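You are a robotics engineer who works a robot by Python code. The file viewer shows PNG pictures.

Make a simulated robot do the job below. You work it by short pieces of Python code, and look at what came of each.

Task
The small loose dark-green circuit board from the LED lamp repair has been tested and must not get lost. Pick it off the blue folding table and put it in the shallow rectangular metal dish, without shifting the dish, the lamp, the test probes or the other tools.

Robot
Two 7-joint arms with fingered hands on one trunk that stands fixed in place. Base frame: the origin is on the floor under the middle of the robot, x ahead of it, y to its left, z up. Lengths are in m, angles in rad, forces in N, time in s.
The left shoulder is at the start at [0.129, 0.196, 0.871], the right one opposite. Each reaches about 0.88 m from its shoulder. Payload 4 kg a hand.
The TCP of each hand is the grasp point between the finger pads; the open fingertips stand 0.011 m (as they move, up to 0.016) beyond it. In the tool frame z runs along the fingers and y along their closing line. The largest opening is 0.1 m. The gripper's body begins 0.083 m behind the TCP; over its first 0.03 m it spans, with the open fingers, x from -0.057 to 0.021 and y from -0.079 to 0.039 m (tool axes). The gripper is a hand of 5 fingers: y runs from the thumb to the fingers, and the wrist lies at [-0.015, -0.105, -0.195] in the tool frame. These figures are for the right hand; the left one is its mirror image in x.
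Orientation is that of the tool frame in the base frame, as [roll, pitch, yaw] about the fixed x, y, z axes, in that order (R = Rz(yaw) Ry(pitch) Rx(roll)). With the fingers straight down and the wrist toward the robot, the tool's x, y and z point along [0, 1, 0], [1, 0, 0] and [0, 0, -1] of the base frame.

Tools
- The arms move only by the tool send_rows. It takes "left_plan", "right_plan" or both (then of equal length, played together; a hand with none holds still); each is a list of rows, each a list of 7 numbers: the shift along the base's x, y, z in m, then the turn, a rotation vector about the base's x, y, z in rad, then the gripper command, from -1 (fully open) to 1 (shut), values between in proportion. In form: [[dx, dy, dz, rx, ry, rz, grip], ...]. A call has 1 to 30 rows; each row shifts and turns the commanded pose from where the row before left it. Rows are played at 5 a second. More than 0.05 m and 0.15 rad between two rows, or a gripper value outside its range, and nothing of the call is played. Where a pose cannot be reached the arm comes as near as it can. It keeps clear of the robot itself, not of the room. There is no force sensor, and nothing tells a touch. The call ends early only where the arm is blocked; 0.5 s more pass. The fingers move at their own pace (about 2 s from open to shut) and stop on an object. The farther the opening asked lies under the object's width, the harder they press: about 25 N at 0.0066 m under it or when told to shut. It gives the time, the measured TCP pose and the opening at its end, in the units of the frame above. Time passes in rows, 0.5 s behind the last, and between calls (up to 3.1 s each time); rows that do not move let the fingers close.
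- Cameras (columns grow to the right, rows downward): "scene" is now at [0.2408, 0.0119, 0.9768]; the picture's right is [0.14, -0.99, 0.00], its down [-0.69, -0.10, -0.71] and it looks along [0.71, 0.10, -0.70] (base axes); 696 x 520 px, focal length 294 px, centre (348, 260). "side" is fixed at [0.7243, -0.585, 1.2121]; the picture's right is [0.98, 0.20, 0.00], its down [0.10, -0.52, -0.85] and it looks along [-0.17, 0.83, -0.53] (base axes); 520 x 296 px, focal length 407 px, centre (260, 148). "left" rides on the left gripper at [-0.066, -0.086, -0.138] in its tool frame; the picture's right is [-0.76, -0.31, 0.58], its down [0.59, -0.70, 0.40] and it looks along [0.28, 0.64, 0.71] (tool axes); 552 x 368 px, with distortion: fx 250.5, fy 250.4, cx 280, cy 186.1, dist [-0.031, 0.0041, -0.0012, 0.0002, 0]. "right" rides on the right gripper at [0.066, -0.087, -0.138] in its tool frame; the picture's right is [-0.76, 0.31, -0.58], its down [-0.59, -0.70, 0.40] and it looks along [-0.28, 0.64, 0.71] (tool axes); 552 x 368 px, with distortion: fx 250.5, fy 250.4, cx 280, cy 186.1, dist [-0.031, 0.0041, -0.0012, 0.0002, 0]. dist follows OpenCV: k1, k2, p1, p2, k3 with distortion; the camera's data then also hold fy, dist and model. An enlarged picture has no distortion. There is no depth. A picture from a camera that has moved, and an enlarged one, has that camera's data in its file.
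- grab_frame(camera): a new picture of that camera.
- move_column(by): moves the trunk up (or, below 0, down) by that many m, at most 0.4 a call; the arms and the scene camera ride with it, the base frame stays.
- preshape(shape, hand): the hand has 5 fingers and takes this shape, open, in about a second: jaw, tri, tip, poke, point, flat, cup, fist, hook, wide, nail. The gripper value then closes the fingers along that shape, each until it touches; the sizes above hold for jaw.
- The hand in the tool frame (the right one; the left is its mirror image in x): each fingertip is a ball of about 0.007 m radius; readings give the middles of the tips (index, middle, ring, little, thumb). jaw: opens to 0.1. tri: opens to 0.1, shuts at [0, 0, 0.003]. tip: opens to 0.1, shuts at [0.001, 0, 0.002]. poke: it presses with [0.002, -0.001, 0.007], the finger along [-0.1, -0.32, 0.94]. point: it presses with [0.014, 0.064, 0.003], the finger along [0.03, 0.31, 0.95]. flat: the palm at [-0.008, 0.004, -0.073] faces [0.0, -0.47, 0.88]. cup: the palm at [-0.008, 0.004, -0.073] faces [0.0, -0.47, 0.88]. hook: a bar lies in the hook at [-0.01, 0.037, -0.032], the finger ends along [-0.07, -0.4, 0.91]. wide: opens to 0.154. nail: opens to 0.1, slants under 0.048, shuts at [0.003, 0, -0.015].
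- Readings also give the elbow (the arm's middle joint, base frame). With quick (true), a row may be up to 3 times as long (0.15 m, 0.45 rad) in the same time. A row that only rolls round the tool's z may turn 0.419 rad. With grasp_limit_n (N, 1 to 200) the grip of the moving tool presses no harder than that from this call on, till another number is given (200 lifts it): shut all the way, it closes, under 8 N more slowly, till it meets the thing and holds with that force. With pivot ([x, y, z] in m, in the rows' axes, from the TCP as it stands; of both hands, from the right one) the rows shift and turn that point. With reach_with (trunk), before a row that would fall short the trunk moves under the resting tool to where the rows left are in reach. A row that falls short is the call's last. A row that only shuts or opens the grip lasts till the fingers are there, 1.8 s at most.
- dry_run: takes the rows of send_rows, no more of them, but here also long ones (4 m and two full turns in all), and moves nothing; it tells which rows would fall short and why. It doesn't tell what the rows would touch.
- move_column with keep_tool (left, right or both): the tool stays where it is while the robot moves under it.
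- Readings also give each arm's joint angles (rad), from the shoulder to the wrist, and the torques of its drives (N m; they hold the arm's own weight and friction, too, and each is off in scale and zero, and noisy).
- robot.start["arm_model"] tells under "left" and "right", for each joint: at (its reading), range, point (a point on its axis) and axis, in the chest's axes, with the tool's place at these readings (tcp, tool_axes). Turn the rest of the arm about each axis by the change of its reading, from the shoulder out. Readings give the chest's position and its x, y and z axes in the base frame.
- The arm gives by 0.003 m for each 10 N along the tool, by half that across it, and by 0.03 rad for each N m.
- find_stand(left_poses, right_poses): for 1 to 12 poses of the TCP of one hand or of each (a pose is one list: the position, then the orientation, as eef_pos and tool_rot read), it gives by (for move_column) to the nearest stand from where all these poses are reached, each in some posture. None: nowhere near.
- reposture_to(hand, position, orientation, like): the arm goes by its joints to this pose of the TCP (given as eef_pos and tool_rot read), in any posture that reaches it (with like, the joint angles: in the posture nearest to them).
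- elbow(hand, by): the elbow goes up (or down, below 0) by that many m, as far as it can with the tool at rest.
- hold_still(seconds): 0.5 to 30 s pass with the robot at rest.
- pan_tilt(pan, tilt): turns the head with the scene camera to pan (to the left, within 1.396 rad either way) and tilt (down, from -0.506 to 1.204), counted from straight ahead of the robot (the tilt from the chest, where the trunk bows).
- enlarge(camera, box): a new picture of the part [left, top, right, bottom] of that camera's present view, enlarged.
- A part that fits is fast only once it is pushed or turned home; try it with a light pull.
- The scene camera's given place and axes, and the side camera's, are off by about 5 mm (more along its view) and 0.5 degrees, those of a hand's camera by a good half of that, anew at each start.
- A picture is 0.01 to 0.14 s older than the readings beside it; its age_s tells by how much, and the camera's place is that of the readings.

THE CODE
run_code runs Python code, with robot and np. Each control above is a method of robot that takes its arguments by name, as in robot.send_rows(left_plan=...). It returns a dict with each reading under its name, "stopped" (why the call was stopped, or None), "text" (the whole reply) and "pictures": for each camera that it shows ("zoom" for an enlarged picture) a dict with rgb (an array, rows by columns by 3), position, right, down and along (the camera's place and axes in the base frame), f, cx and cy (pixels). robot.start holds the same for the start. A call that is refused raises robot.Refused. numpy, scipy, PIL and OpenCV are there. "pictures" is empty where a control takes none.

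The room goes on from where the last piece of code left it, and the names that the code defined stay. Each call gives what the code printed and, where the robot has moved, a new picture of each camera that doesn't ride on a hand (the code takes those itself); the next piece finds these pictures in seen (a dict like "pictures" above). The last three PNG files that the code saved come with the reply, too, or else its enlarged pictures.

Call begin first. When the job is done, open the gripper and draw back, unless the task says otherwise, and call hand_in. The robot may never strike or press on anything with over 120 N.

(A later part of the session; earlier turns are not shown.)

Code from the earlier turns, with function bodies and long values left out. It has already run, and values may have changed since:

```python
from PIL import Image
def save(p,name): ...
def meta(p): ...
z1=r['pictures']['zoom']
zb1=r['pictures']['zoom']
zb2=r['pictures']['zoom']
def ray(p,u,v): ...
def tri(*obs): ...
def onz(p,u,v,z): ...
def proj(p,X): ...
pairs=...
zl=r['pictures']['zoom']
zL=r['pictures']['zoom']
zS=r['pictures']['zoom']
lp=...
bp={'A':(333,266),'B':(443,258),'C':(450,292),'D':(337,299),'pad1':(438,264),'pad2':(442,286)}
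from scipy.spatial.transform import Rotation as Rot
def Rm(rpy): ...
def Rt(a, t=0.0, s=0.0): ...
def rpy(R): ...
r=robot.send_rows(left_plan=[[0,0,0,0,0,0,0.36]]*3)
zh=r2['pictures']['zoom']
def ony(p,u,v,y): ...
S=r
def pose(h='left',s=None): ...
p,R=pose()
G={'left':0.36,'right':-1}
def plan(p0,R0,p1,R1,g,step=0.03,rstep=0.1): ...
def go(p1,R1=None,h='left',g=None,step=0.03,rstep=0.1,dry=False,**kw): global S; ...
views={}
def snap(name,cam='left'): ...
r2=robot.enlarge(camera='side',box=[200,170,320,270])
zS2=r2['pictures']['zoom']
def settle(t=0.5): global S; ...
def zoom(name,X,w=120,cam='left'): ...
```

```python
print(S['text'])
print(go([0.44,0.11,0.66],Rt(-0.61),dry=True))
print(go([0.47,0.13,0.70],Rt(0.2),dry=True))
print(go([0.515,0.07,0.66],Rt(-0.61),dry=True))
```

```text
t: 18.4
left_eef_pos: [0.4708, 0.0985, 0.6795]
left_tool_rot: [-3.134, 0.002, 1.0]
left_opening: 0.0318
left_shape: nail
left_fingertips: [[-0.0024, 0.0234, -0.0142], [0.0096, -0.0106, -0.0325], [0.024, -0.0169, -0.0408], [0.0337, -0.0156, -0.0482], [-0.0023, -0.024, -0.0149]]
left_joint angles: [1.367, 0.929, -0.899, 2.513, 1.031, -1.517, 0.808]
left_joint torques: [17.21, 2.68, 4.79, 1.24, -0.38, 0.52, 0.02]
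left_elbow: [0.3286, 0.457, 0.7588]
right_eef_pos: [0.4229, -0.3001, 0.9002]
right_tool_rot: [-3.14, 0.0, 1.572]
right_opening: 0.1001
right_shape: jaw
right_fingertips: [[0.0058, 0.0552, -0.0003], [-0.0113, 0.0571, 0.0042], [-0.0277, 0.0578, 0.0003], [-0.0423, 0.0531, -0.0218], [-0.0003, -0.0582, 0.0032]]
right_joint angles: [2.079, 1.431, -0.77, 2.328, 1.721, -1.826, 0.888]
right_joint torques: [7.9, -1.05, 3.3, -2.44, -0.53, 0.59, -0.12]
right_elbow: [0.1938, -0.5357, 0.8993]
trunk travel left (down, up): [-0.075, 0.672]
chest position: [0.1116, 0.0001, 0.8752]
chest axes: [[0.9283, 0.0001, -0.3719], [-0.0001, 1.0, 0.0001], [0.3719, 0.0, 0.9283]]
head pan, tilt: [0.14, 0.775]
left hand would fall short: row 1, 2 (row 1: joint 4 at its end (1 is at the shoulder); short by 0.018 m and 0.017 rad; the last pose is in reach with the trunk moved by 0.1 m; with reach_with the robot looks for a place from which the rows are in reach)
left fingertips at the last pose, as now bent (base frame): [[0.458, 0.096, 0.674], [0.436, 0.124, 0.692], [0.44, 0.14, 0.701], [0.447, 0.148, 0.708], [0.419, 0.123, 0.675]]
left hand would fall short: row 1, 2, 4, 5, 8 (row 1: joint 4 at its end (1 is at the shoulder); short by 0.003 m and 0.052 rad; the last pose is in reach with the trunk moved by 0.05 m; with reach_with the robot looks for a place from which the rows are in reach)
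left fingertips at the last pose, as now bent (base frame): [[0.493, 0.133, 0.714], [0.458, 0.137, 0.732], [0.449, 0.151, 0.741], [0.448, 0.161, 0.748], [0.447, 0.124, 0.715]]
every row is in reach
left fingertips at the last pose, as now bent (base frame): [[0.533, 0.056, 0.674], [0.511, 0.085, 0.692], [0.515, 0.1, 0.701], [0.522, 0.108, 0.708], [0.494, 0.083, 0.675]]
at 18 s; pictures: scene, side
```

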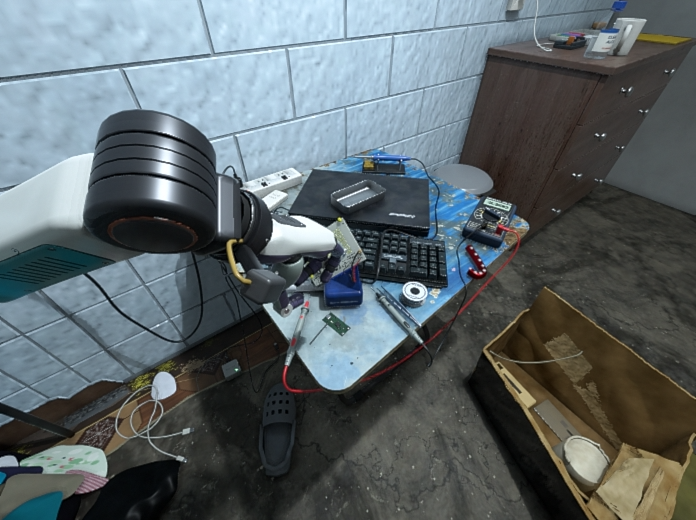

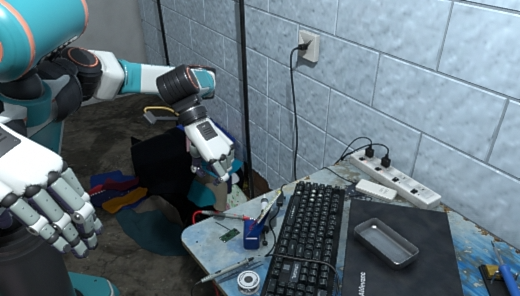

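```python
def sgo(p1,R1=None,h='left',**kw):
    kk={k:v for k,v in kw.items() if k in('g','step','rstep')}
    t=go(p1,R1,h=h,dry=True,**kk)
    if 'every row is in reach' not in t:
        print('NOT MOVED',t); raise RuntimeError('reach')
    return go(p1,R1,h=h,**kw)
sgo([0.52,0.10,0.76],Rt(-0.61))
sgo([0.60,0.17,0.76],Rt(-0.61)); settle()
save(zoom('w4',[0.535,0.07,0.55],130),'a.png')
sgo([0.55,0.16,0.76],Rt(0.1)); settle()
save(zoom('w5',[0.535,0.07,0.55],130),'b.png')
sgo([0.52,0.06,0.74],Rt(-0.7))
sgo([0.50,0.04,0.64],Rt(-0.9)); settle()
save(zoom('w6',[0.535,0.07,0.55],200),'c.png')
```

```text
t 19.6 stopped None pos [0.5199 0.0995 0.7592] err [-0.0001 -0.0005 -0.0008] rot err [-0.005   0.0016  0.0022] open 0.0318
t 20.9 stopped None pos [0.5982 0.1725 0.7608] err [-0.0018  0.0025  0.0008] rot err [0.0032 0.0046 0.0002] open 0.0317
settled [0.5981 0.1723 0.761 ] [-3.138, -0.002, 0.961] 0.0317
t 23.4 stopped None pos [0.5521 0.1587 0.7594] err [ 0.0021 -0.0013 -0.0006] rot err [ 0.0044 -0.0042  0.0032] open 0.0317
settled [0.5519 0.1582 0.7599] [3.138, -0.002, 1.673] 0.0317
t 26.2 stopped None pos [0.5193 0.062  0.7402] err [-0.0007  0.002   0.0002] rot err [-0.0041  0.0014 -0.0018] open 0.0317
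t 27.5 stopped None pos [0.5021 0.0397 0.6397] err [ 0.0021 -0.0003 -0.0003] rot err [ 0.001   0.0046 -0.0028] open 0.0317
settled [0.5025 0.0396 0.6398] [-3.138, 0.003, 0.669] 0.0317
at 28 s; pictures: scene, side, a.png, b.png, c.png
```

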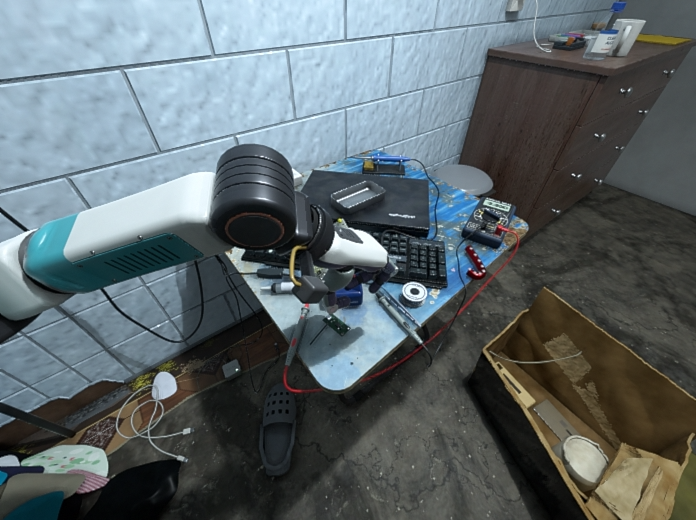

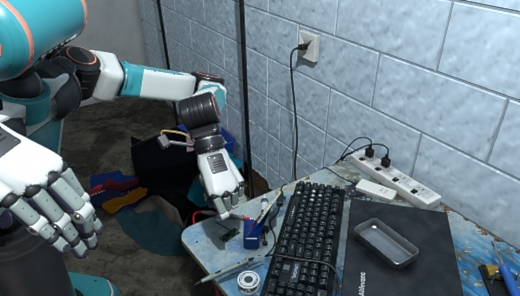

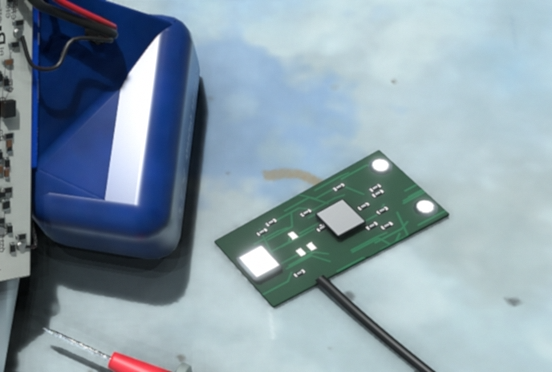

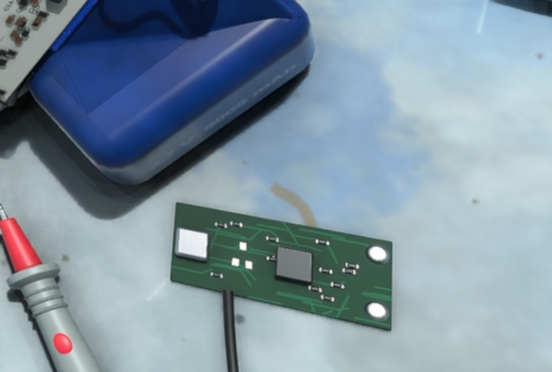

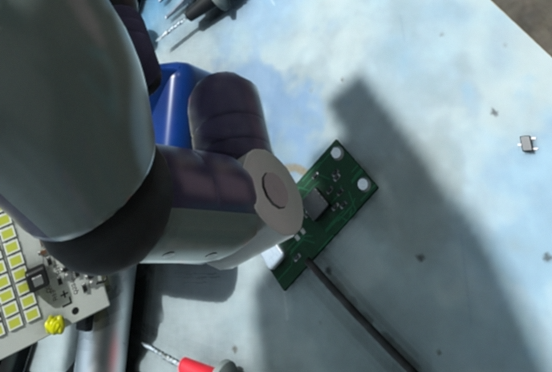

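```python
from scipy.optimize import least_squares
views['zL']=zL; views['zb1']=zb1; views['zb2']=zb2; views['z1']=z1; views['zl']=zl; views['zS2']=zS2; views['zS']=zS
camof={'zb1':'scene','z1':'scene','zl':'scene','zb2':'side','zS2':'side','zS':'side'}
obs=[]
def add(v,**k):
    for n,uv in k.items(): obs.append((v,n,np.array(uv,float)))
add('w1',A=(234,230),B=(355,156.5),C=(388.5,219),D=(263,292),pad1=(351,170.5),pad2=(373,209.5),spot=(418,296),spot2=(376,96))
add('w2',A=(240,236),B=(355,158.5),C=(386,212),D=(266,290),pad1=(351,171.5),pad2=(371,206),spot=(411,285),spot2=(378,101))
add('w3',A=(237,237),B=(356,164),C=(385,220),D=(262,293),pad1=(351.5,176.5),pad2=(370,212.5),spot=(408,293),spot2=(382,108))
add('w4',A=(215,241),B=(379,150.5),C=(450,213),D=(274,306),pad1=(380,165),pad2=(425.5,206.5),spot=(513,301),spot2=(393,81))
add('w5',A=(176,203),B=(392.5,242),C=(391,330),D=(171,281),pad1=(377.5,253.5),pad2=(376,310),spot2=(475,201))
add('w6',B=(337,139),C=(378.5,187),D=(285,290),pad1=(337,153),pad2=(363,184),spot=(421,258),spot2=(343,80))
add('zL',**bp)
add('zb1',**{k:v[0] for k,v in pairs.items()},spot=(327,455))
add('zb2',**{k:v[1] for k,v in pairs.items()},spot=(82,169))
add('zl',**{k:v[0] for k,v in lp.items()}); add('zL',**{k:v[1] for k,v in lp.items()})
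add('zS2',y1=(317,65),right=(255,157))
add('w6',y2=(55,324),bot=(109,305),probe=(142,343)); add('w4',probe=(45,329),bot=(31,277)); add('z1',probe=(178,138),y2=(188,42),bot=(212,96))
def corr(p,d):
    M=np.stack([p['right'],p['down'],p['along']],1); M2=M@Rot.from_rotvec(d[3:]).as_matrix()
    q=dict(p); q['position']=np.array(p['position'])+M@d[:3]; q['right'],q['down'],q['along']=M2.T; return q
cams=['left','scene','side']
def BA(obs):
    names=sorted({o[1] for o in obs}); X0=[]
    for n in names:
        X0.append(tri(*[(views[v],*uv) for v,m,uv in obs if m==n])[0])
    def res(x):
        D={c:x[6*i:6*i+6] for i,c in enumerate(cams)}; X=x[18:].reshape(-1,3)
        cv={v:corr(views[v],D[camof.get(v,'left')]) for v in {o[0] for o in obs}}
        out=[]
        for v,n,uv in obs:
            Xn=X[names.index(n)]; p=cv[v]; dist=(Xn-p['position'])@p['along']
            out+=list((proj(p,Xn)-uv)*dist/p['f']/0.0006)
        for c in cams:
            s=0.55 if c=='left' else 1
            out+=list(D[c][:3]/(0.004*s))+list(D[c][3:]/(0.007*s))
        return np.array(out)
    sol=least_squares(res,np.concatenate([np.zeros(18),np.ravel(X0)]),loss='soft_l1',x_scale=0.001)
    cov=np.linalg.inv(sol.jac.T@sol.jac); sd=np.sqrt(np.diag(cov))
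    D={c:sol.x[6*i:6*i+6] for i,c in enumerate(cams)}; X=dict(zip(names,sol.x[18:].reshape(-1,3)))
    print('rms',np.sqrt(np.mean(sol.fun**2)))
    for c in cams: print(c,D[c])
    for i,n in enumerate(names): print(n,X[n],sd[18+3*i:21+3*i])
    return D,X
D,X=BA(obs)
def cv(v): return corr(views[v],D[camof.get(v,'left')])
```

```text
rms 0.6613044988557344
left [ 0.0014  0.0011 -0.0014  0.0065  0.0011 -0.0067]
scene [-0.0028 -0.     -0.0048  0.0034 -0.0035  0.003 ]
side [-0.0011  0.0002 -0.0012 -0.0004 -0.0027  0.001 ]
A [0.5383 0.0888 0.5504] [0.0005 0.0004 0.0026]
B [0.511  0.0497 0.5504] [0.0005 0.0004 0.0025]
C [0.4933 0.0621 0.5506] [0.0005 0.0004 0.0025]
D [0.5204 0.1012 0.5503] [0.0005 0.0004 0.0025]
bot [0.5723 0.1213 0.5762] [0.0008 0.0005 0.0027]
left [0.6119 0.1642 0.6228] [0.0014 0.0007 0.003 ]
pad1 [0.5095 0.0542 0.5517] [0.0005 0.0004 0.0025]
pad2 [0.4981 0.0623 0.5518] [0.0005 0.0004 0.0025]
probe [0.5679 0.1326 0.5588] [0.0007 0.0005 0.0027]
right [0.5914 0.0344 0.6371] [0.0008 0.0006 0.0025]
spot [0.4768 0.0793 0.5495] [0.0005 0.0005 0.0025]
spot2 [0.5136 0.0282 0.548 ] [0.0006 0.0006 0.0027]
t1 [0.6088 0.1626 0.6274] [0.0013 0.0006 0.0029]
t2 [0.5967 0.0462 0.6484] [0.0012 0.0007 0.0027]
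top [0.6291 0.0803 0.6887] [0.0014 0.0008 0.0028]
wroot [0.5135 0.0898 0.5521] [0.0007 0.0007 0.0026]
wtip [0.4717 0.1111 0.5499] [0.0007 0.0008 0.0027]
y1 [0.6267 0.0844 0.6861] [0.0009 0.0007 0.0025]
y2 [0.5814 0.13   0.5904] [0.001  0.0005 0.0027]
at 28 s; pictures: none, as the robot has not moved
```

```python
import cv2
def T(**k): return tri(*[(cv(v),*uv) for v,uv in k.items()])
print('apex',T(w1=(196,48),w2=(198,55),w4=(168,26),w5=(293,17),z1=(465,132),zS2=(218,201)))
print('3',T(w1=(193,211),w2=(198,214),z1=(301,193)))
print('h',T(w1=(227,82),w2=(235,91),z1=(445,185)))
print('wire hole',T(w1=(135,50),w2=(140,60),w4=(115,33),z1=(432,68),zS2=(232,175)))
for v,pts in {'w2':[(208,247),(258,95)],'z1':[(285,217),(465,207)],'w5':[(140,185),(312,62)],'zS2':[(215,236),(255,236)]}.items():
    print(v,[onz(cv(v),*uv,0.551) for uv in pts])
def overlay(v,polys,name,s=1):
    p=cv(v) if isinstance(v,str) else v; im=np.ascontiguousarray(p['rgb']).astype('uint8').copy()
    im=cv2.resize(im,None,fx=s,fy=s,interpolation=cv2.INTER_CUBIC)
    for pl,c in polys:
        uv=np.array([(proj(p,x)+0.5)*s-0.5 for x in pl])
        if len(pl)==1: cv2.circle(im,tuple(map(int,np.round(uv[0]))),3,c,-1)
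        else: cv2.polylines(im,[np.round(uv).astype(np.int32)],True,c,1,cv2.LINE_AA)
    if name: Image.fromarray(im).save(name)
    return im
```

```text
apex (array([0.5622, 0.0401, 0.5843]), [0.0007518468873827197, 0.0005006176734499984, 0.0005741673891588257, 0.0007409277311044197, 0.0005994283467052386, 0.0004728666182298317])
3 (array([0.547 , 0.0885, 0.5654]), [0.00039014375429500793, 0.0001596143556675437, 0.0002315712735469624])
h (array([0.5539, 0.0451, 0.5686]), [0.000690968016573333, 0.0003124274990405647, 0.0004977718649856957])
wire hole (array([0.5706, 0.0515, 0.6011]), [0.0011569600523952275, 0.0007621547219280588, 0.0003745092205653932, 0.0006815149959490304, 0.00022177022299796944])
w2 [array([0.5476, 0.0971, 0.551 ]), array([0.557 , 0.0402, 0.551 ])]
z1 [array([0.5479, 0.0946, 0.551 ]), array([0.5594, 0.0396, 0.551 ])]
w5 [array([0.5461, 0.0948, 0.551 ]), array([0.5585, 0.0384, 0.551 ])]
zS2 [array([0.5602, 0.0376, 0.551 ]), array([0.5894, 0.0435, 0.551 ])]
at 28 s; pictures: none, as the robot has not moved
```

```python
def ortho(p,x0,x1,y0,y1,z,res=0.0003):
    xs=np.arange(x1,x0,-res); ys=np.arange(y1,y0,-res)
    Xg,Yg=np.meshgrid(xs,ys,indexing='ij'); Pw=np.stack([Xg,Yg,np.full_like(Xg,z)],-1)-p['position']
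    zc=Pw@p['along']; a=Pw@p['right']/zc; b=Pw@p['down']/zc
    if 'dist' in p:
        k1,k2,p1,p2,k3=p['dist']; r2=a*a+b*b; f=1+k1*r2+k2*r2**2
        a,b=a*f+2*p1*a*b+p2*(r2+2*a*a),b*f+p1*(r2+2*b*b)+2*p2*a*b
    im=cv2.remap(np.asarray(p['rgb']).astype('uint8'),(p['cx']+p['f']*a).astype('float32'),(p['cy']+p.get('fy',p['f'])*b).astype('float32'),cv2.INTER_CUBIC)
    tp=lambda x,y:(int(round((y1-y)/res)),int(round((x1-x)/res)))
    for x in np.arange(np.ceil(x0/0.02)*0.02,x1,0.02):
        cv2.putText(im,'%.2f'%x,(2,tp(x,0)[1]+4),0,0.4,(255,255,0),1)
        for y in np.arange(np.ceil(y0/0.02)*0.02,y1,0.02): cv2.circle(im,tp(x,y),1,(255,0,255),-1)
    for y in np.arange(np.ceil(y0/0.02)*0.02,y1,0.02): cv2.putText(im,'%.2f'%y,(tp(0,y)[0]-14,12),0,0.4,(255,255,0),1)
    return im,tp
sgo([0.52,0.08,0.74],Rt(-0.61))
sgo([0.56,0.15,0.76],Rt(-0.61)); settle()
z=zoom('w7',[0.51,0.05,0.55],250)
im,tp=ortho(cv('w7'),0.40,0.62,-0.06,0.17,0.549)
def foot(im,tp,c,a,col):
    R=Rt(a); pts=[(-0.013,-0.055),(-0.013,0.062),(0.008,0.062),(0.008,0.047),(0.046,0.04),(0.046,-0.022),(0.008,-0.022),(0.008,-0.055)]
    cv2.polylines(im,[np.array([tp(*(np.array(c)+R[:2,0]*x+R[:2,1]*y)) for x,y in pts],np.int32)],True,col,1,cv2.LINE_AA)
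foot(im,tp,(0.5158,0.0755),-0.61,(255,0,0)); foot(im,tp,(0.495,0.04),-0.61,(0,160,0))
cv2.polylines(im,[np.array([tp(*q) for q in [(0.5452,0.100),(0.556,0.033),(0.592,0.039),(0.581,0.106)]],np.int32)],True,(255,128,0),1)
Image.fromarray(im).save('a.png')
```

```text
t 29.2 stopped None pos [0.5202 0.0821 0.7408] err [0.0002 0.0021 0.0008] rot err [ 0.0018 -0.0044  0.0002] open 0.0317
t 30.2 stopped None pos [0.5586 0.1483 0.7601] err [-0.0014 -0.0017  0.0001] rot err [ 0.0021 -0.0022 -0.0018] open 0.0317
settled [0.5588 0.1479 0.76  ] [-3.139, -0.003, 0.959] 0.0317
at 31 s; pictures: scene, side, a.png
```

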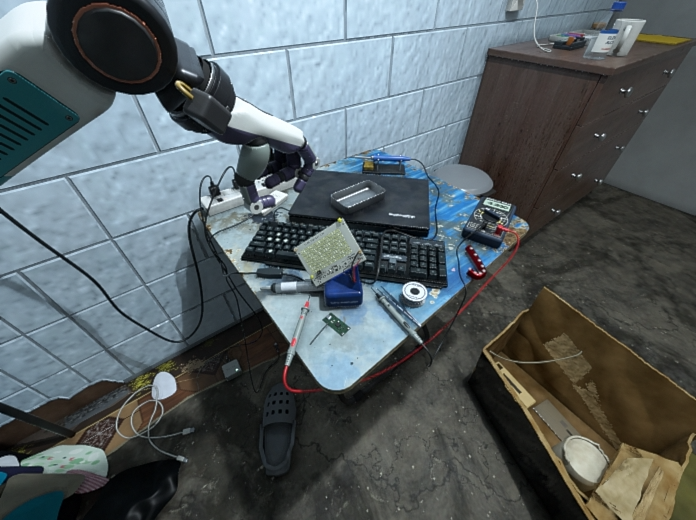

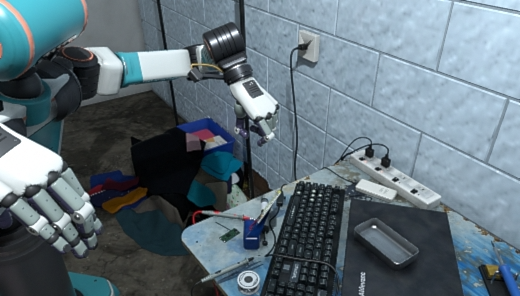

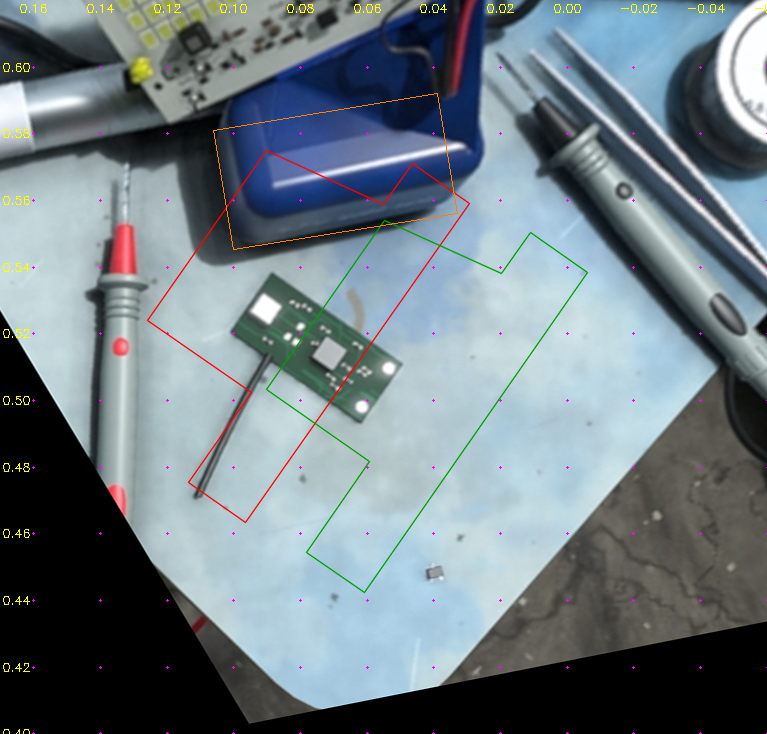

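```python
sc=robot.start['pictures']['scene']
for uv in [(203,215),(375,150),(528,226),(335,392)]: print('table',onz(sc,*uv,0.549))
for uv in [(100,385),(200,340),(250,317)]: print('wall foot',onz(sc,*uv,0.0))
print(S['left_elbow'])
sgo([0.54,0.24,0.80],Rt(-0.3))
S=robot.preshape(shape='point',hand='right'); print(S['right_fingertips'],S['right_opening'],S['left_elbow'])
r2=robot.enlarge(camera='side',box=[0,110,170,280]); save(r2['pictures']['zoom'],'a.png')
save(snap('r','right'),'b.png')
tipR=np.array([0.014,0.064,0.003])
for a in (0,0.3,0.6):
  for t in (0,-0.2):
    R=Rt(a,t)
    ps=[list(np.array(c)-R@tipR)+rpy(R) for c in ([0.516,0.0755,0.62],[0.516,0.0755,0.55],[0.483,0.045,0.55],[0.483,0.045,0.62])]
    print(a,t,robot.find_stand(right_poses=ps)['by'])
```

```text
table [0.7805 0.4494 0.549 ]
table [1.2107 0.0574 0.549 ]
table [ 0.8466 -0.3312  0.549 ]
table [0.4045 0.0538 0.549 ]
wall foot [0.5279 0.882  0.    ]
wall foot [0.7309 0.6368 0.    ]
wall foot [0.8546 0.4912 0.    ]
[0.3394, 0.4688, 0.8152]
t 31.9 stopped None pos [0.5402 0.2395 0.798 ] err [ 0.0002 -0.0005 -0.002 ] rot err [-0.0062  0.0036  0.0032] open 0.0317
[[0.0141, 0.0659, -0.0044], [-0.009, -0.0177, -0.0387], [-0.0226, -0.0213, -0.0441], [-0.0371, -0.0183, -0.0468], [0.018, 0.0323, -0.0262]] 0.0002 [0.2722, 0.5109, 0.8481]
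0 0 0.0
0 -0.2 0.0
0.3 0 0.0
0.3 -0.2 0.0
0.6 0 0.0
0.6 -0.2 0.0
at 33 s; pictures: scene, side, a.png, b.png
```

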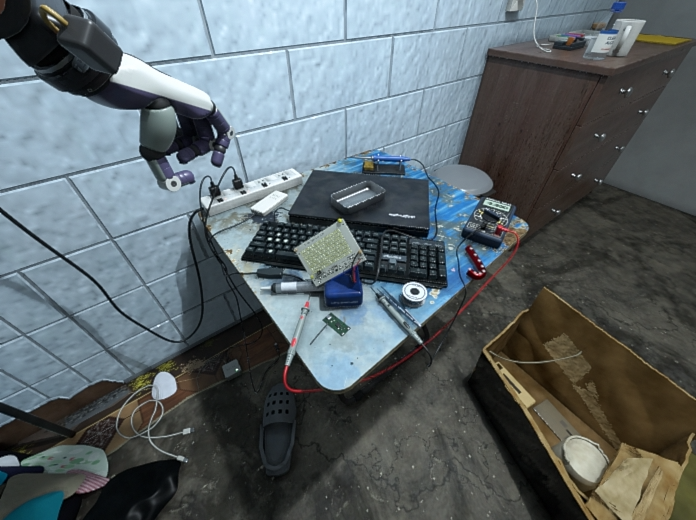

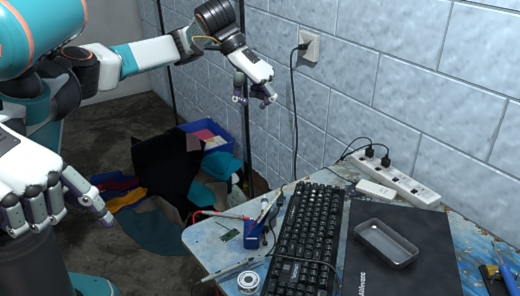

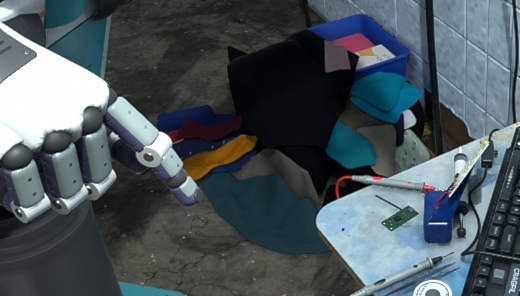

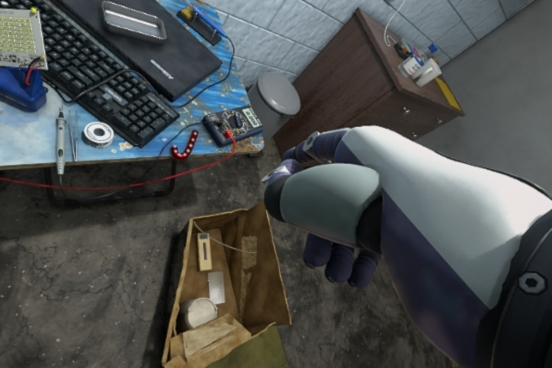

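```python
G['right']=-1
tipc=np.array(S['right_fingertips'][0])
RP=Rt(0.35,-0.15)
def tip():
    p,R=pose('right'); return p+R@np.array(S['right_fingertips'][0])
def tgo(c,**kw):
    sgo(np.array(c)-RP@tipc,RP,h='right',**kw); print('  tip',tip(),S['right_fingertips'][0],S['right_joint torques'])
for c in ([0.53,-0.08,0.76],[0.517,0.05,0.66],[0.517,0.077,0.60],[0.517,0.077,0.555],[0.483,0.045,0.555]):
    print(go(np.array(c)-RP@tipc,RP,h='right',dry=True))
tgo([0.53,-0.08,0.76]); tgo([0.515,0.06,0.66]); tgo([0.517,0.077,0.60],step=0.015)
settle(); print(tip(),S['right_joint angles'],S['right_elbow'])
save(zoom('s',[0.517,0.077,0.575],90,'side'),'a.png')
save(zoom('l',[0.517,0.077,0.565],100,'left'),'b.png')
save(zoom('c',[0.517,0.077,0.565],100,'scene'),'c.png')
```

```text
every row is in reach
right fingertips at the last pose, as now bent (base frame): [[0.529, -0.081, 0.763], [0.463, -0.129, 0.809], [0.466, -0.143, 0.814], [0.474, -0.155, 0.817], [0.5, -0.087, 0.788]]
right hand would fall short: row 5, 6, 8 (row 5: joint 4 at its end (1 is at the shoulder); short by 0.011 m and 0.0 rad; another posture of the arm reaches the last pose; with reach_with the robot looks for a place from which the rows are in reach)
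right fingertips at the last pose, as now bent (base frame): [[0.516, 0.049, 0.662], [0.451, 0.001, 0.708], [0.453, -0.013, 0.713], [0.461, -0.025, 0.716], [0.487, 0.043, 0.687]]
right hand would fall short: row 5, 6, 7, 8, 9, 10, 11 (row 5: joint 4 at its end (1 is at the shoulder); short by 0.03 m and 0.017 rad; another posture of the arm reaches the last pose; with reach_with the robot looks for a place from which the rows are in reach)
right fingertips at the last pose, as now bent (base frame): [[0.515, 0.076, 0.603], [0.45, 0.028, 0.649], [0.452, 0.014, 0.654], [0.46, 0.002, 0.657], [0.486, 0.07, 0.628]]
right hand would fall short: row 4, 5, 6, 7, 8, 9, 10, 11, 12 (row 4: joint 4 at its end (1 is at the shoulder); short by 0.011 m and 0.0 rad; another posture of the arm reaches the last pose; with reach_with the robot looks for a place from which the rows are in reach)
right fingertips at the last pose, as now bent (base frame): [[0.516, 0.077, 0.557], [0.45, 0.029, 0.603], [0.453, 0.015, 0.608], [0.461, 0.003, 0.611], [0.486, 0.071, 0.583]]
right hand would fall short: row 4, 5, 6, 7, 8, 9, 10, 11, 12, 13, 14, 15, 16 (row 4: joint 4 at its end (1 is at the shoulder); short by 0.026 m and 0.017 rad; another posture of the arm reaches the last pose; with reach_with the robot looks for a place from which the rows are in reach)
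right fingertips at the last pose, as now bent (base frame): [[0.481, 0.044, 0.558], [0.416, -0.004, 0.604], [0.419, -0.018, 0.609], [0.427, -0.03, 0.612], [0.452, 0.038, 0.583]]
t 36.2 stopped None pos [ 0.4726 -0.116   0.7678] err [-0.0004 -0.0002  0.0023] rot err [ 0.0018 -0.0019 -0.0048] open 0.0931
  tip [ 0.5268 -0.081   0.7621] [0.0146, 0.063, -0.0036] [14.4, 0.44, 4.96, -0.77, -0.45, 0.32, -0.18]
t 38.3 stopped None pos [0.4577 0.0261 0.6648] err [-0.0003  0.0019 -0.0007] rot err [-0.0017 -0.0011  0.0032] open 0.0931
  tip [0.5116 0.0615 0.6589] [0.0146, 0.063, -0.0036] [16.33, 0.8, 5.36, 1.36, -0.55, 0.25, -0.06]
t 39.7 stopped None pos [0.4603 0.0384 0.6058] err [ 0.0003 -0.0028  0.0003] rot err [-0.0024  0.0008  0.0032] open 0.0931
  tip [0.5142 0.0738 0.5998] [0.0146, 0.063, -0.0036] [16.09, 0.56, 5.38, 2.39, -0.69, 0.25, -0.06]
settled [0.54   0.2394 0.798 ] [-3.139, 0.005, 1.273] 0.0317
[0.5142 0.0738 0.6001] [1.632, 0.438, -1.473, 2.272, 0.834, -1.649, 1.389] [0.4354, -0.3143, 0.7724]
Traceback (most recent call last):
  File "code18", line 13, in <module>
    save(zoom('s',[0.517,0.077,0.575],90,'side'),'a.png')
         ~~~~^^^^^^^^^^^^^^^^^^^^^^^^^^^^^^^^^^^
  File "code11", line 6, in zoom
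    p=snap('_',cam); uv=proj(p,X); H,W=p['rgb'].shape[:2]; h=w*H/W
  File "code10", line 5, in snap
    r=robot.grab_frame(camera=cam); p=r['pictures'][cam]; p['tcp']=pose(cam); views[name]=p; return p
                                                                   ~~~~^^^^^
  File "code9", line 8, in pose
    return np.array(s[h+'_eef_pos']),Rm(s[h+'_tool_rot'])
                    ~^^^^^^^^^^^^^^
KeyError: 'side_eef_pos'
at 40 s; pictures: scene, side
```

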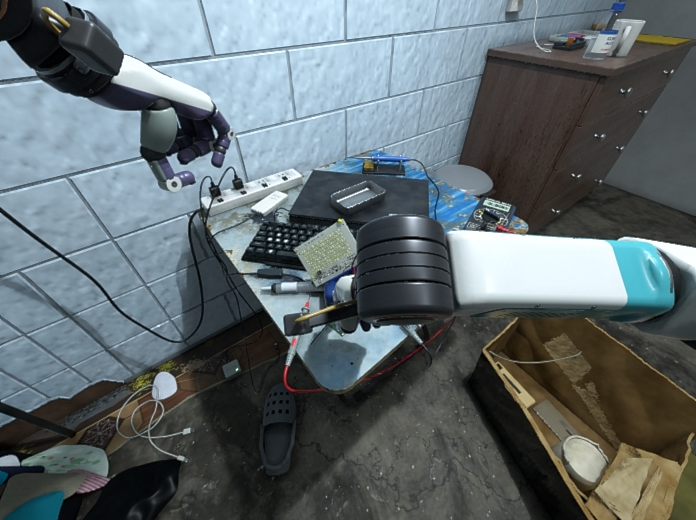

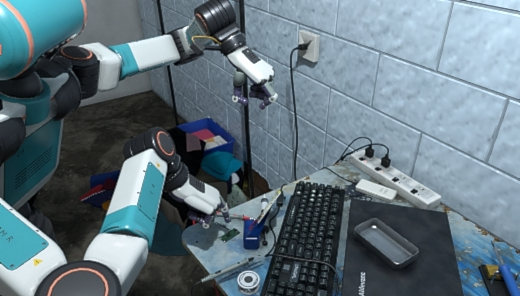

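```python
def snap(name,cam='left'):
    r=robot.grab_frame(camera=cam); p=r['pictures'][cam]
    if cam in('left','right'): p['tcp']=pose(cam)
    views[name]=p; return p
p,R=pose('right'); print(S['right_fingertips']); print(np.array([p+R@np.array(f) for f in S['right_fingertips']]))
camof['s']='side'; camof['c']='scene'
zoom('s',[0.50,0.06,0.585],110,'side'); zoom('l',[0.51,0.07,0.575],110,'left')
brd=[X[k] for k in 'ABCD']
overlay('s',[(brd,(255,0,0)),([tip()],(255,255,0))],'a.png',1.5)
overlay('l',[(brd,(255,0,0)),([tip()],(255,255,0))],'b.png',1.5)
save(snap('r','right'),'c.png')
```

```text
[[0.0146, 0.063, -0.0036], [-0.0088, -0.0194, -0.0453], [-0.023, -0.0218, -0.0491], [-0.0339, -0.02, -0.0544], [0.0183, 0.0303, -0.0251]]
[[0.5142 0.0738 0.6001]
 [0.4516 0.0259 0.6537]
 [0.4549 0.012  0.6578]
 [0.461  0.0027 0.6628]
 [0.4856 0.0673 0.6263]]
at 40 s; pictures: a.png, b.png, c.png
```

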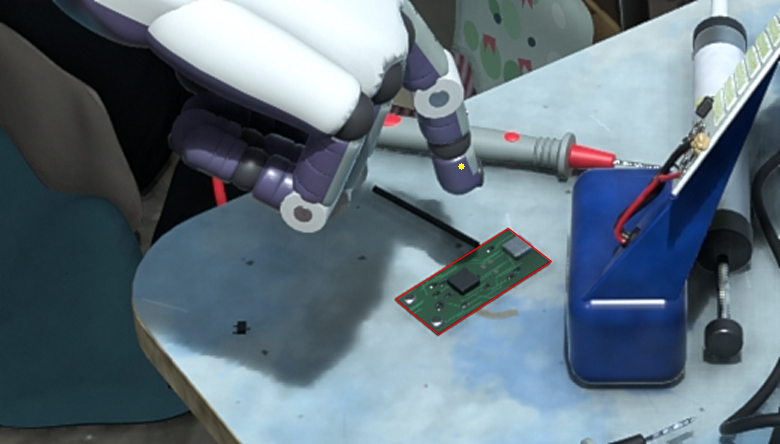

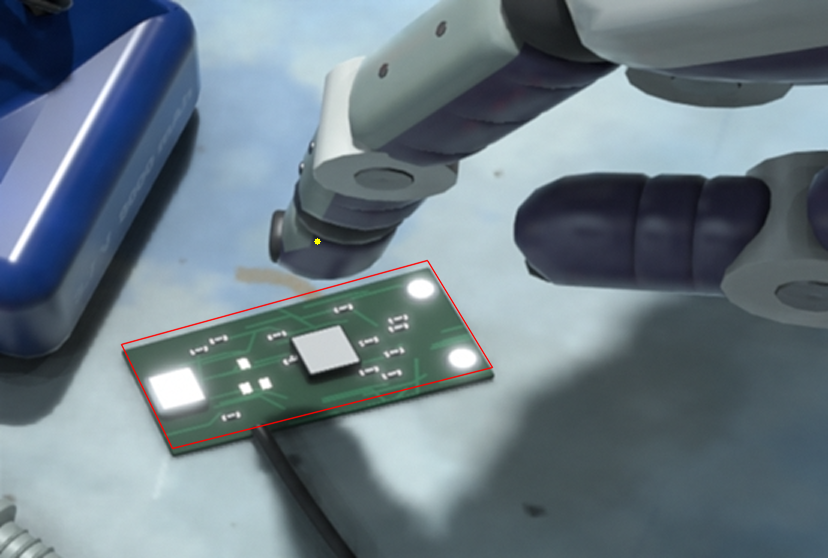

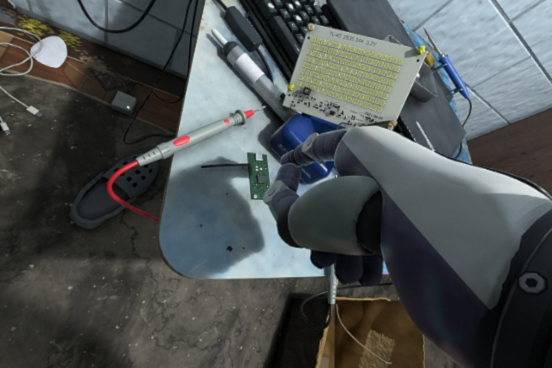

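```python
def rel(d,h='right',n=1,wait=1,rv=(0,0,0),g=None,**kw):
    global S
    gg=G[h] if g is None else g; G[h]=gg
    rows=[list(map(float,list(np.array(d)/n)+list(np.array(rv)/n)+[gg]))]*n+[[0,0,0,0,0,0,gg]]*wait
    S=robot.send_rows(**{h+'_plan':rows},**kw)
    p,R=pose(h); f=S[h+'_fingertips']
    print(S['stopped'],p,np.round(S[h+'_tool_rot'],3),'idx',p+R@np.array(f[0]),f[0],f[4] if h=='left' else '',S[h+'_opening'],S[h+'_joint torques'])
rel([0.002,0.002,-0.024],n=4)
for i in range(4): rel([0,0,-0.002])
zoom('s',[0.51,0.07,0.56],70,'side'); zoom('l',[0.51,0.07,0.56],90,'left')
overlay('s',[(brd,(255,0,0)),([tip()],(255,255,0))],'a.png',1.5)
overlay('l',[([tip()],(255,255,0))],'b.png',1.5)
```

```text
None [0.4619 0.0405 0.5798] [-2.99   0.002  1.924] idx [0.5158 0.0759 0.5738] [0.0146, 0.063, -0.0036]  0.0931 [16.11, 0.66, 5.56, 2.3, -0.66, 0.28, -0.15]
None [0.4618 0.0402 0.5781] [-2.992  0.002  1.924] idx [0.5157 0.0756 0.5722] [0.0146, 0.063, -0.0036]  0.0931 [15.77, -0.12, 5.64, 2.7, -0.6, 0.27, -0.15]
None [0.4628 0.0411 0.5777] [-2.992  0.002  1.924] idx [0.5167 0.0765 0.5718] [0.0146, 0.063, -0.0036]  0.0931 [15.87, 0.82, 5.38, 2.59, -0.66, 0.25, -0.13]
None [0.4619 0.0406 0.575 ] [-2.992  0.002  1.924] idx [0.5158 0.076  0.5691] [0.0146, 0.063, -0.0036]  0.0931 [15.94, 0.21, 5.57, 2.72, -0.61, 0.26, -0.11]
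None [0.4606 0.0393 0.5731] [-2.992  0.002  1.924] idx [0.5145 0.0747 0.5672] [0.0146, 0.063, -0.0036]  0.0931 [16.1, -0.37, 5.74, 2.96, -0.62, 0.11, -0.09]
at 44 s; pictures: scene, side, a.png, b.png
```

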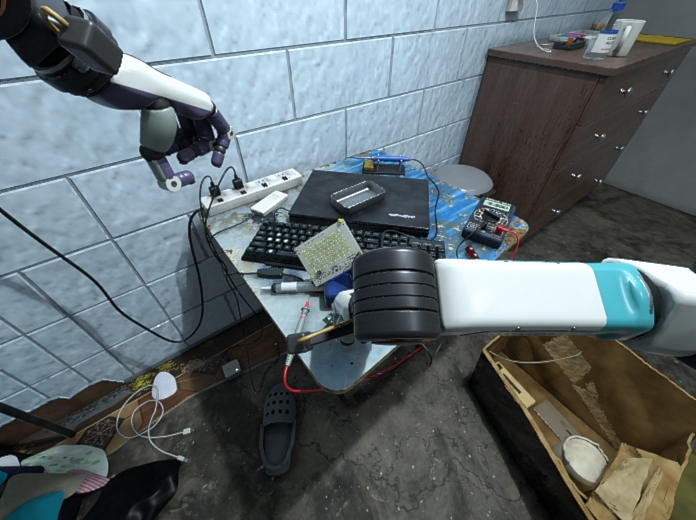

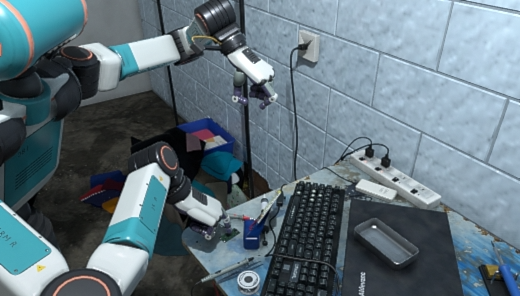

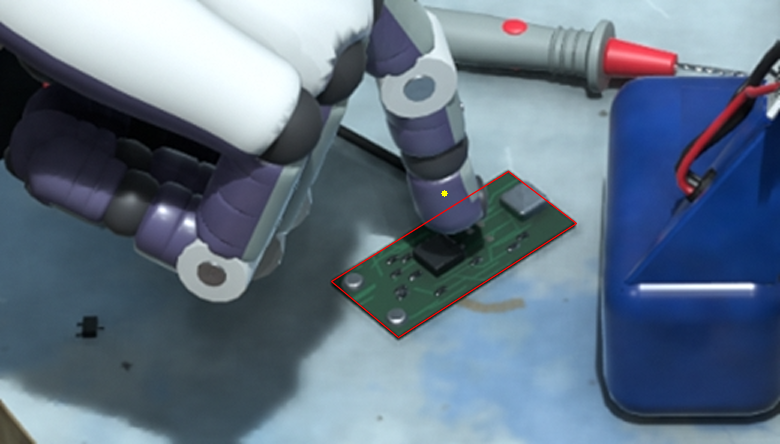

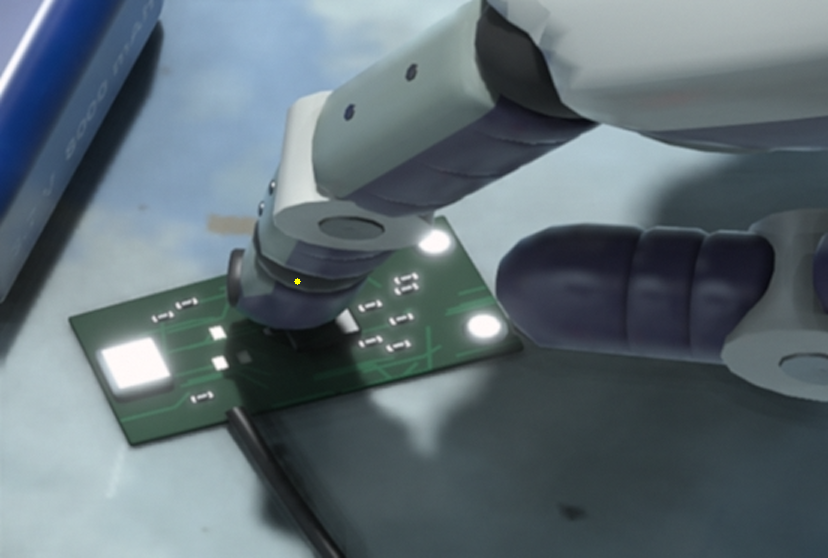

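```python
for i in range(7):
    rel([0,0,-0.0015])
    if S['right_joint torques'][0]<15.0: print('touch'); break
zoom('s',[0.51,0.07,0.56],70,'side'); zoom('l',[0.51,0.07,0.56],90,'left')
overlay('s',[(brd,(255,0,0)),([tip()],(255,255,0))],'a.png',1.5)
overlay('l',[([tip()],(255,255,0))],'b.png',1.5)
```

```text
None [0.4613 0.0412 0.5717] [-2.992  0.002  1.924] idx [0.5152 0.0766 0.5658] [0.0146, 0.063, -0.0036]  0.0931 [15.75, 0.43, 5.71, 2.92, -0.69, 0.25, -0.12]
None [0.4614 0.04   0.5693] [-2.992  0.002  1.924] idx [0.5153 0.0754 0.5634] [0.0146, 0.063, -0.0036]  0.0931 [15.65, 0.26, 5.78, 2.68, -0.64, 0.2, -0.09]
None [0.4629 0.0398 0.5683] [-2.992  0.002  1.924] idx [0.5168 0.0752 0.5624] [0.0146, 0.063, -0.0036]  0.0931 [15.67, -0.14, 5.61, 2.92, -0.57, 0.23, -0.15]
None [0.4617 0.041  0.5681] [-2.992  0.002  1.924] idx [0.5156 0.0764 0.5622] [0.0146, 0.063, -0.0036]  0.0931 [15.83, 0.41, 5.62, 2.66, -0.66, 0.26, -0.08]
None [0.4619 0.0411 0.567 ] [-2.992  0.002  1.924] idx [0.5158 0.0765 0.5611] [0.0146, 0.063, -0.0036]  0.0001 [15.96, 0.71, 5.47, 3.1, -0.58, 0.16, -0.05]
None [0.4616 0.0397 0.5655] [-2.994  0.003  1.924] idx [0.5155 0.0751 0.5598] [0.0146, 0.063, -0.0036]  0.0001 [14.92, 0.01, 4.59, 1.99, -0.43, 0.08, -0.15]
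touch
at 48 s; pictures: scene, side, a.png, b.png
```

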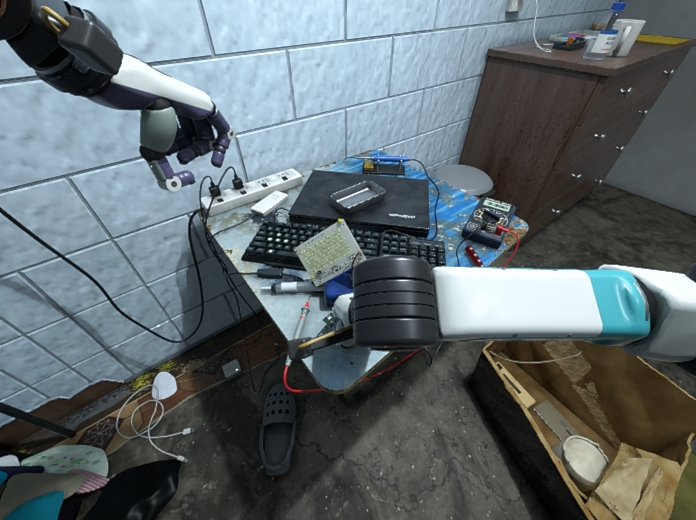

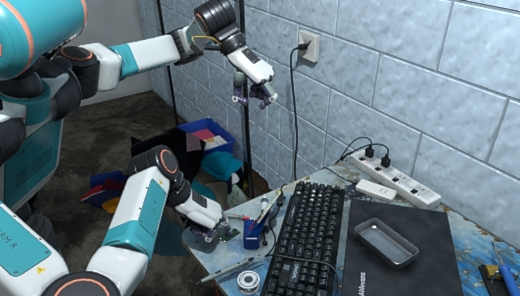

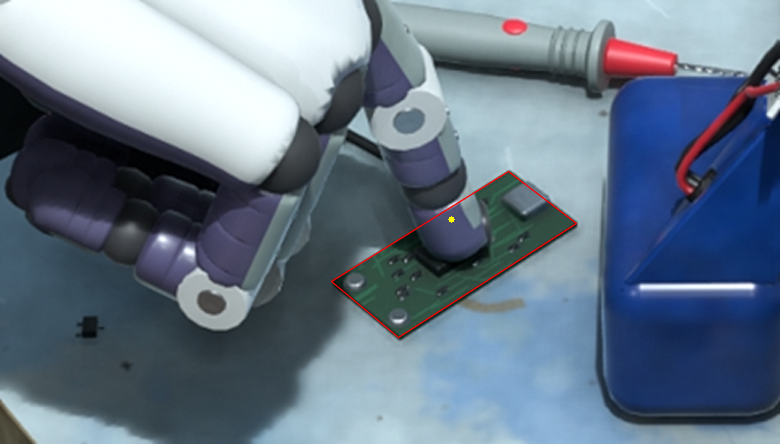

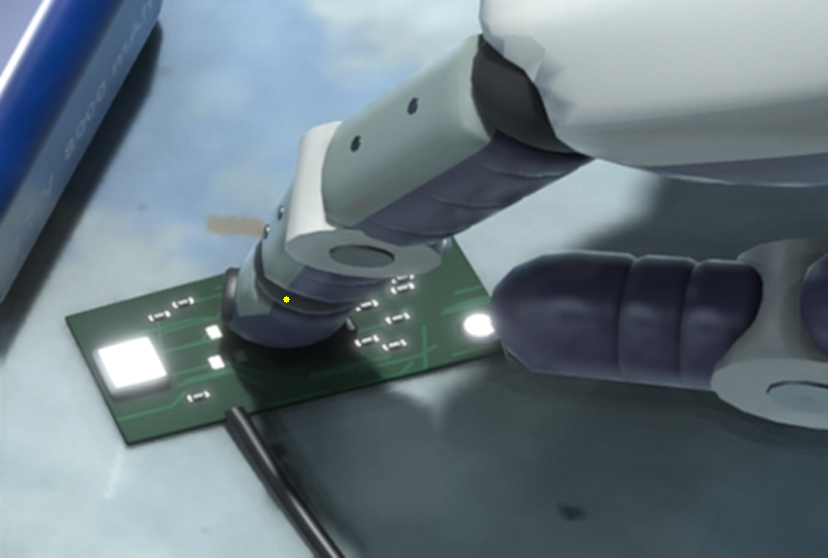

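```python
print(robot.dry_run(right_plan=[[-0.0033,-0.003,0,0,0,0,-1]]*10)['text'])
rel([-0.011,-0.010,-0.001],n=6)
zoom('s',[0.50,0.06,0.56],70,'side'); zoom('l',[0.50,0.06,0.56],90,'left')
overlay('s',[(brd,(255,0,0)),([tip()],(255,255,0))],'a.png',1.5)
overlay('l',[(brd,(255,0,0)),([tip()],(255,255,0))],'b.png',1.5)
```

```text
every row is in reach
right fingertips at the last pose, as now bent (base frame): [[0.483, 0.046, 0.559], [0.42, -0.002, 0.612], [0.423, -0.016, 0.617], [0.429, -0.025, 0.621], [0.454, 0.039, 0.584]]
None [0.4519 0.0328 0.5644] [-3.     0.001  1.925] idx [0.5052 0.0681 0.5597] [0.0146, 0.0623, -0.0041]  0.0001 [13.63, 0.97, 3.36, 2.72, 0.19, -0.22, -0.19]
at 49 s; pictures: scene, side, a.png, b.png
```

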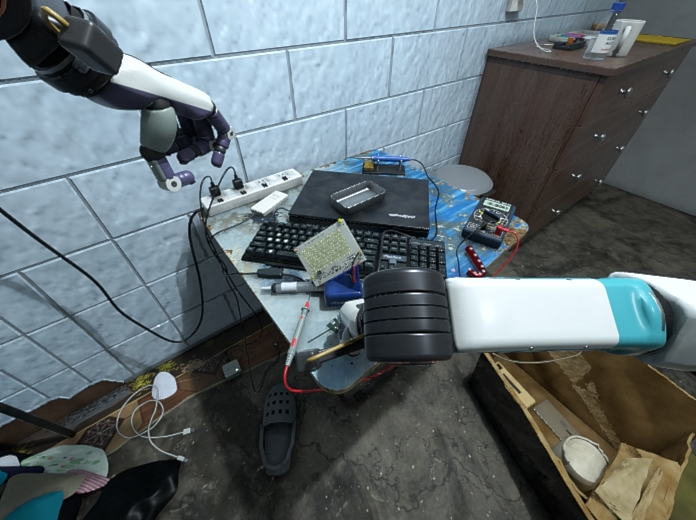

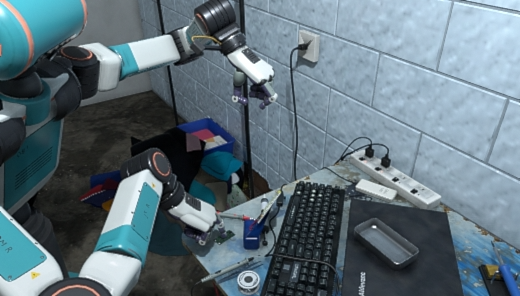

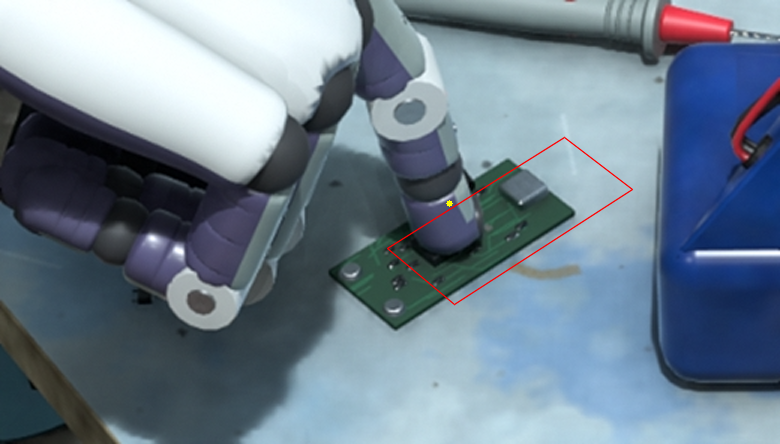

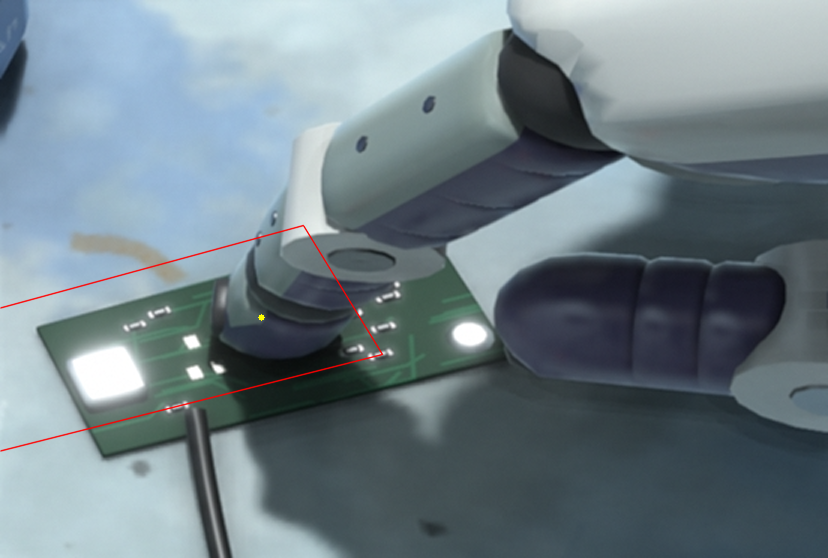

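```python
rel([-0.023,-0.022,0.0003],n=12)
rel([0,0,0.012],n=4,wait=0)
rel([0,0,0.05],n=3,wait=0)
tgo([0.53,-0.10,0.74]); 
sgo([0.55,-0.28,0.85],Rt(0.0),h='right')
sgo([0.53,0.12,0.72],Rt(-0.61)); settle()
save(zoom('n1',[0.485,0.05,0.55],130,'left'),'a.png')
camof['ns']='side'; camof['nc']='scene'
save(zoom('ns',[0.485,0.05,0.55],70,'side'),'b.png')
save(zoom('nc',[0.485,0.05,0.55],80,'scene'),'c.png')
```

```text
None [0.4285 0.0081 0.5656] [-3.     0.001  1.925] idx [0.4815 0.0418 0.5598] [0.0132, 0.0616, -0.0029]  0.0932 [13.29, 1.29, 3.63, 2.64, 0.07, -0.16, -0.13]
None [0.4295 0.0083 0.5739] [-2.991  0.001  1.923] idx [0.4829 0.0428 0.5674] [0.014, 0.0623, -0.0029]  0.0 [15.51, 0.83, 5.49, 2.66, -0.54, 0.16, -0.19]
None [0.4276 0.0075 0.6249] [-2.991  0.001  1.923] idx [0.481  0.042  0.6184] [0.014, 0.0623, -0.0029]  0.0 [15.48, -0.06, 4.82, 1.76, -0.5, 0.1, -0.15]
t 56.0 stopped None pos [ 0.4752 -0.135   0.7461] err [0.0022 0.0008 0.0006] rot err [-0.0011  0.0002  0.0022] open 0.0
  tip [ 0.5286 -0.1005  0.7396] [0.014, 0.0623, -0.0029] [13.75, 0.83, 4.86, -0.25, -0.55, 0.32, -0.01]
t 58.6 stopped None pos [ 0.5494 -0.2796  0.8483] err [-0.0006  0.0004 -0.0017] rot err [-0.      0.0016  0.0002] open 0.0
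t 60.1 stopped None pos [0.532  0.1191 0.7201] err [ 0.002  -0.0009  0.0001] rot err [ 0.0077 -0.0047  0.0012] open 0.0317
settled [0.5316 0.1191 0.7201] [3.14, -0.007, 0.962] 0.0317
at 61 s; pictures: scene, side, a.png, b.png, c.png
```

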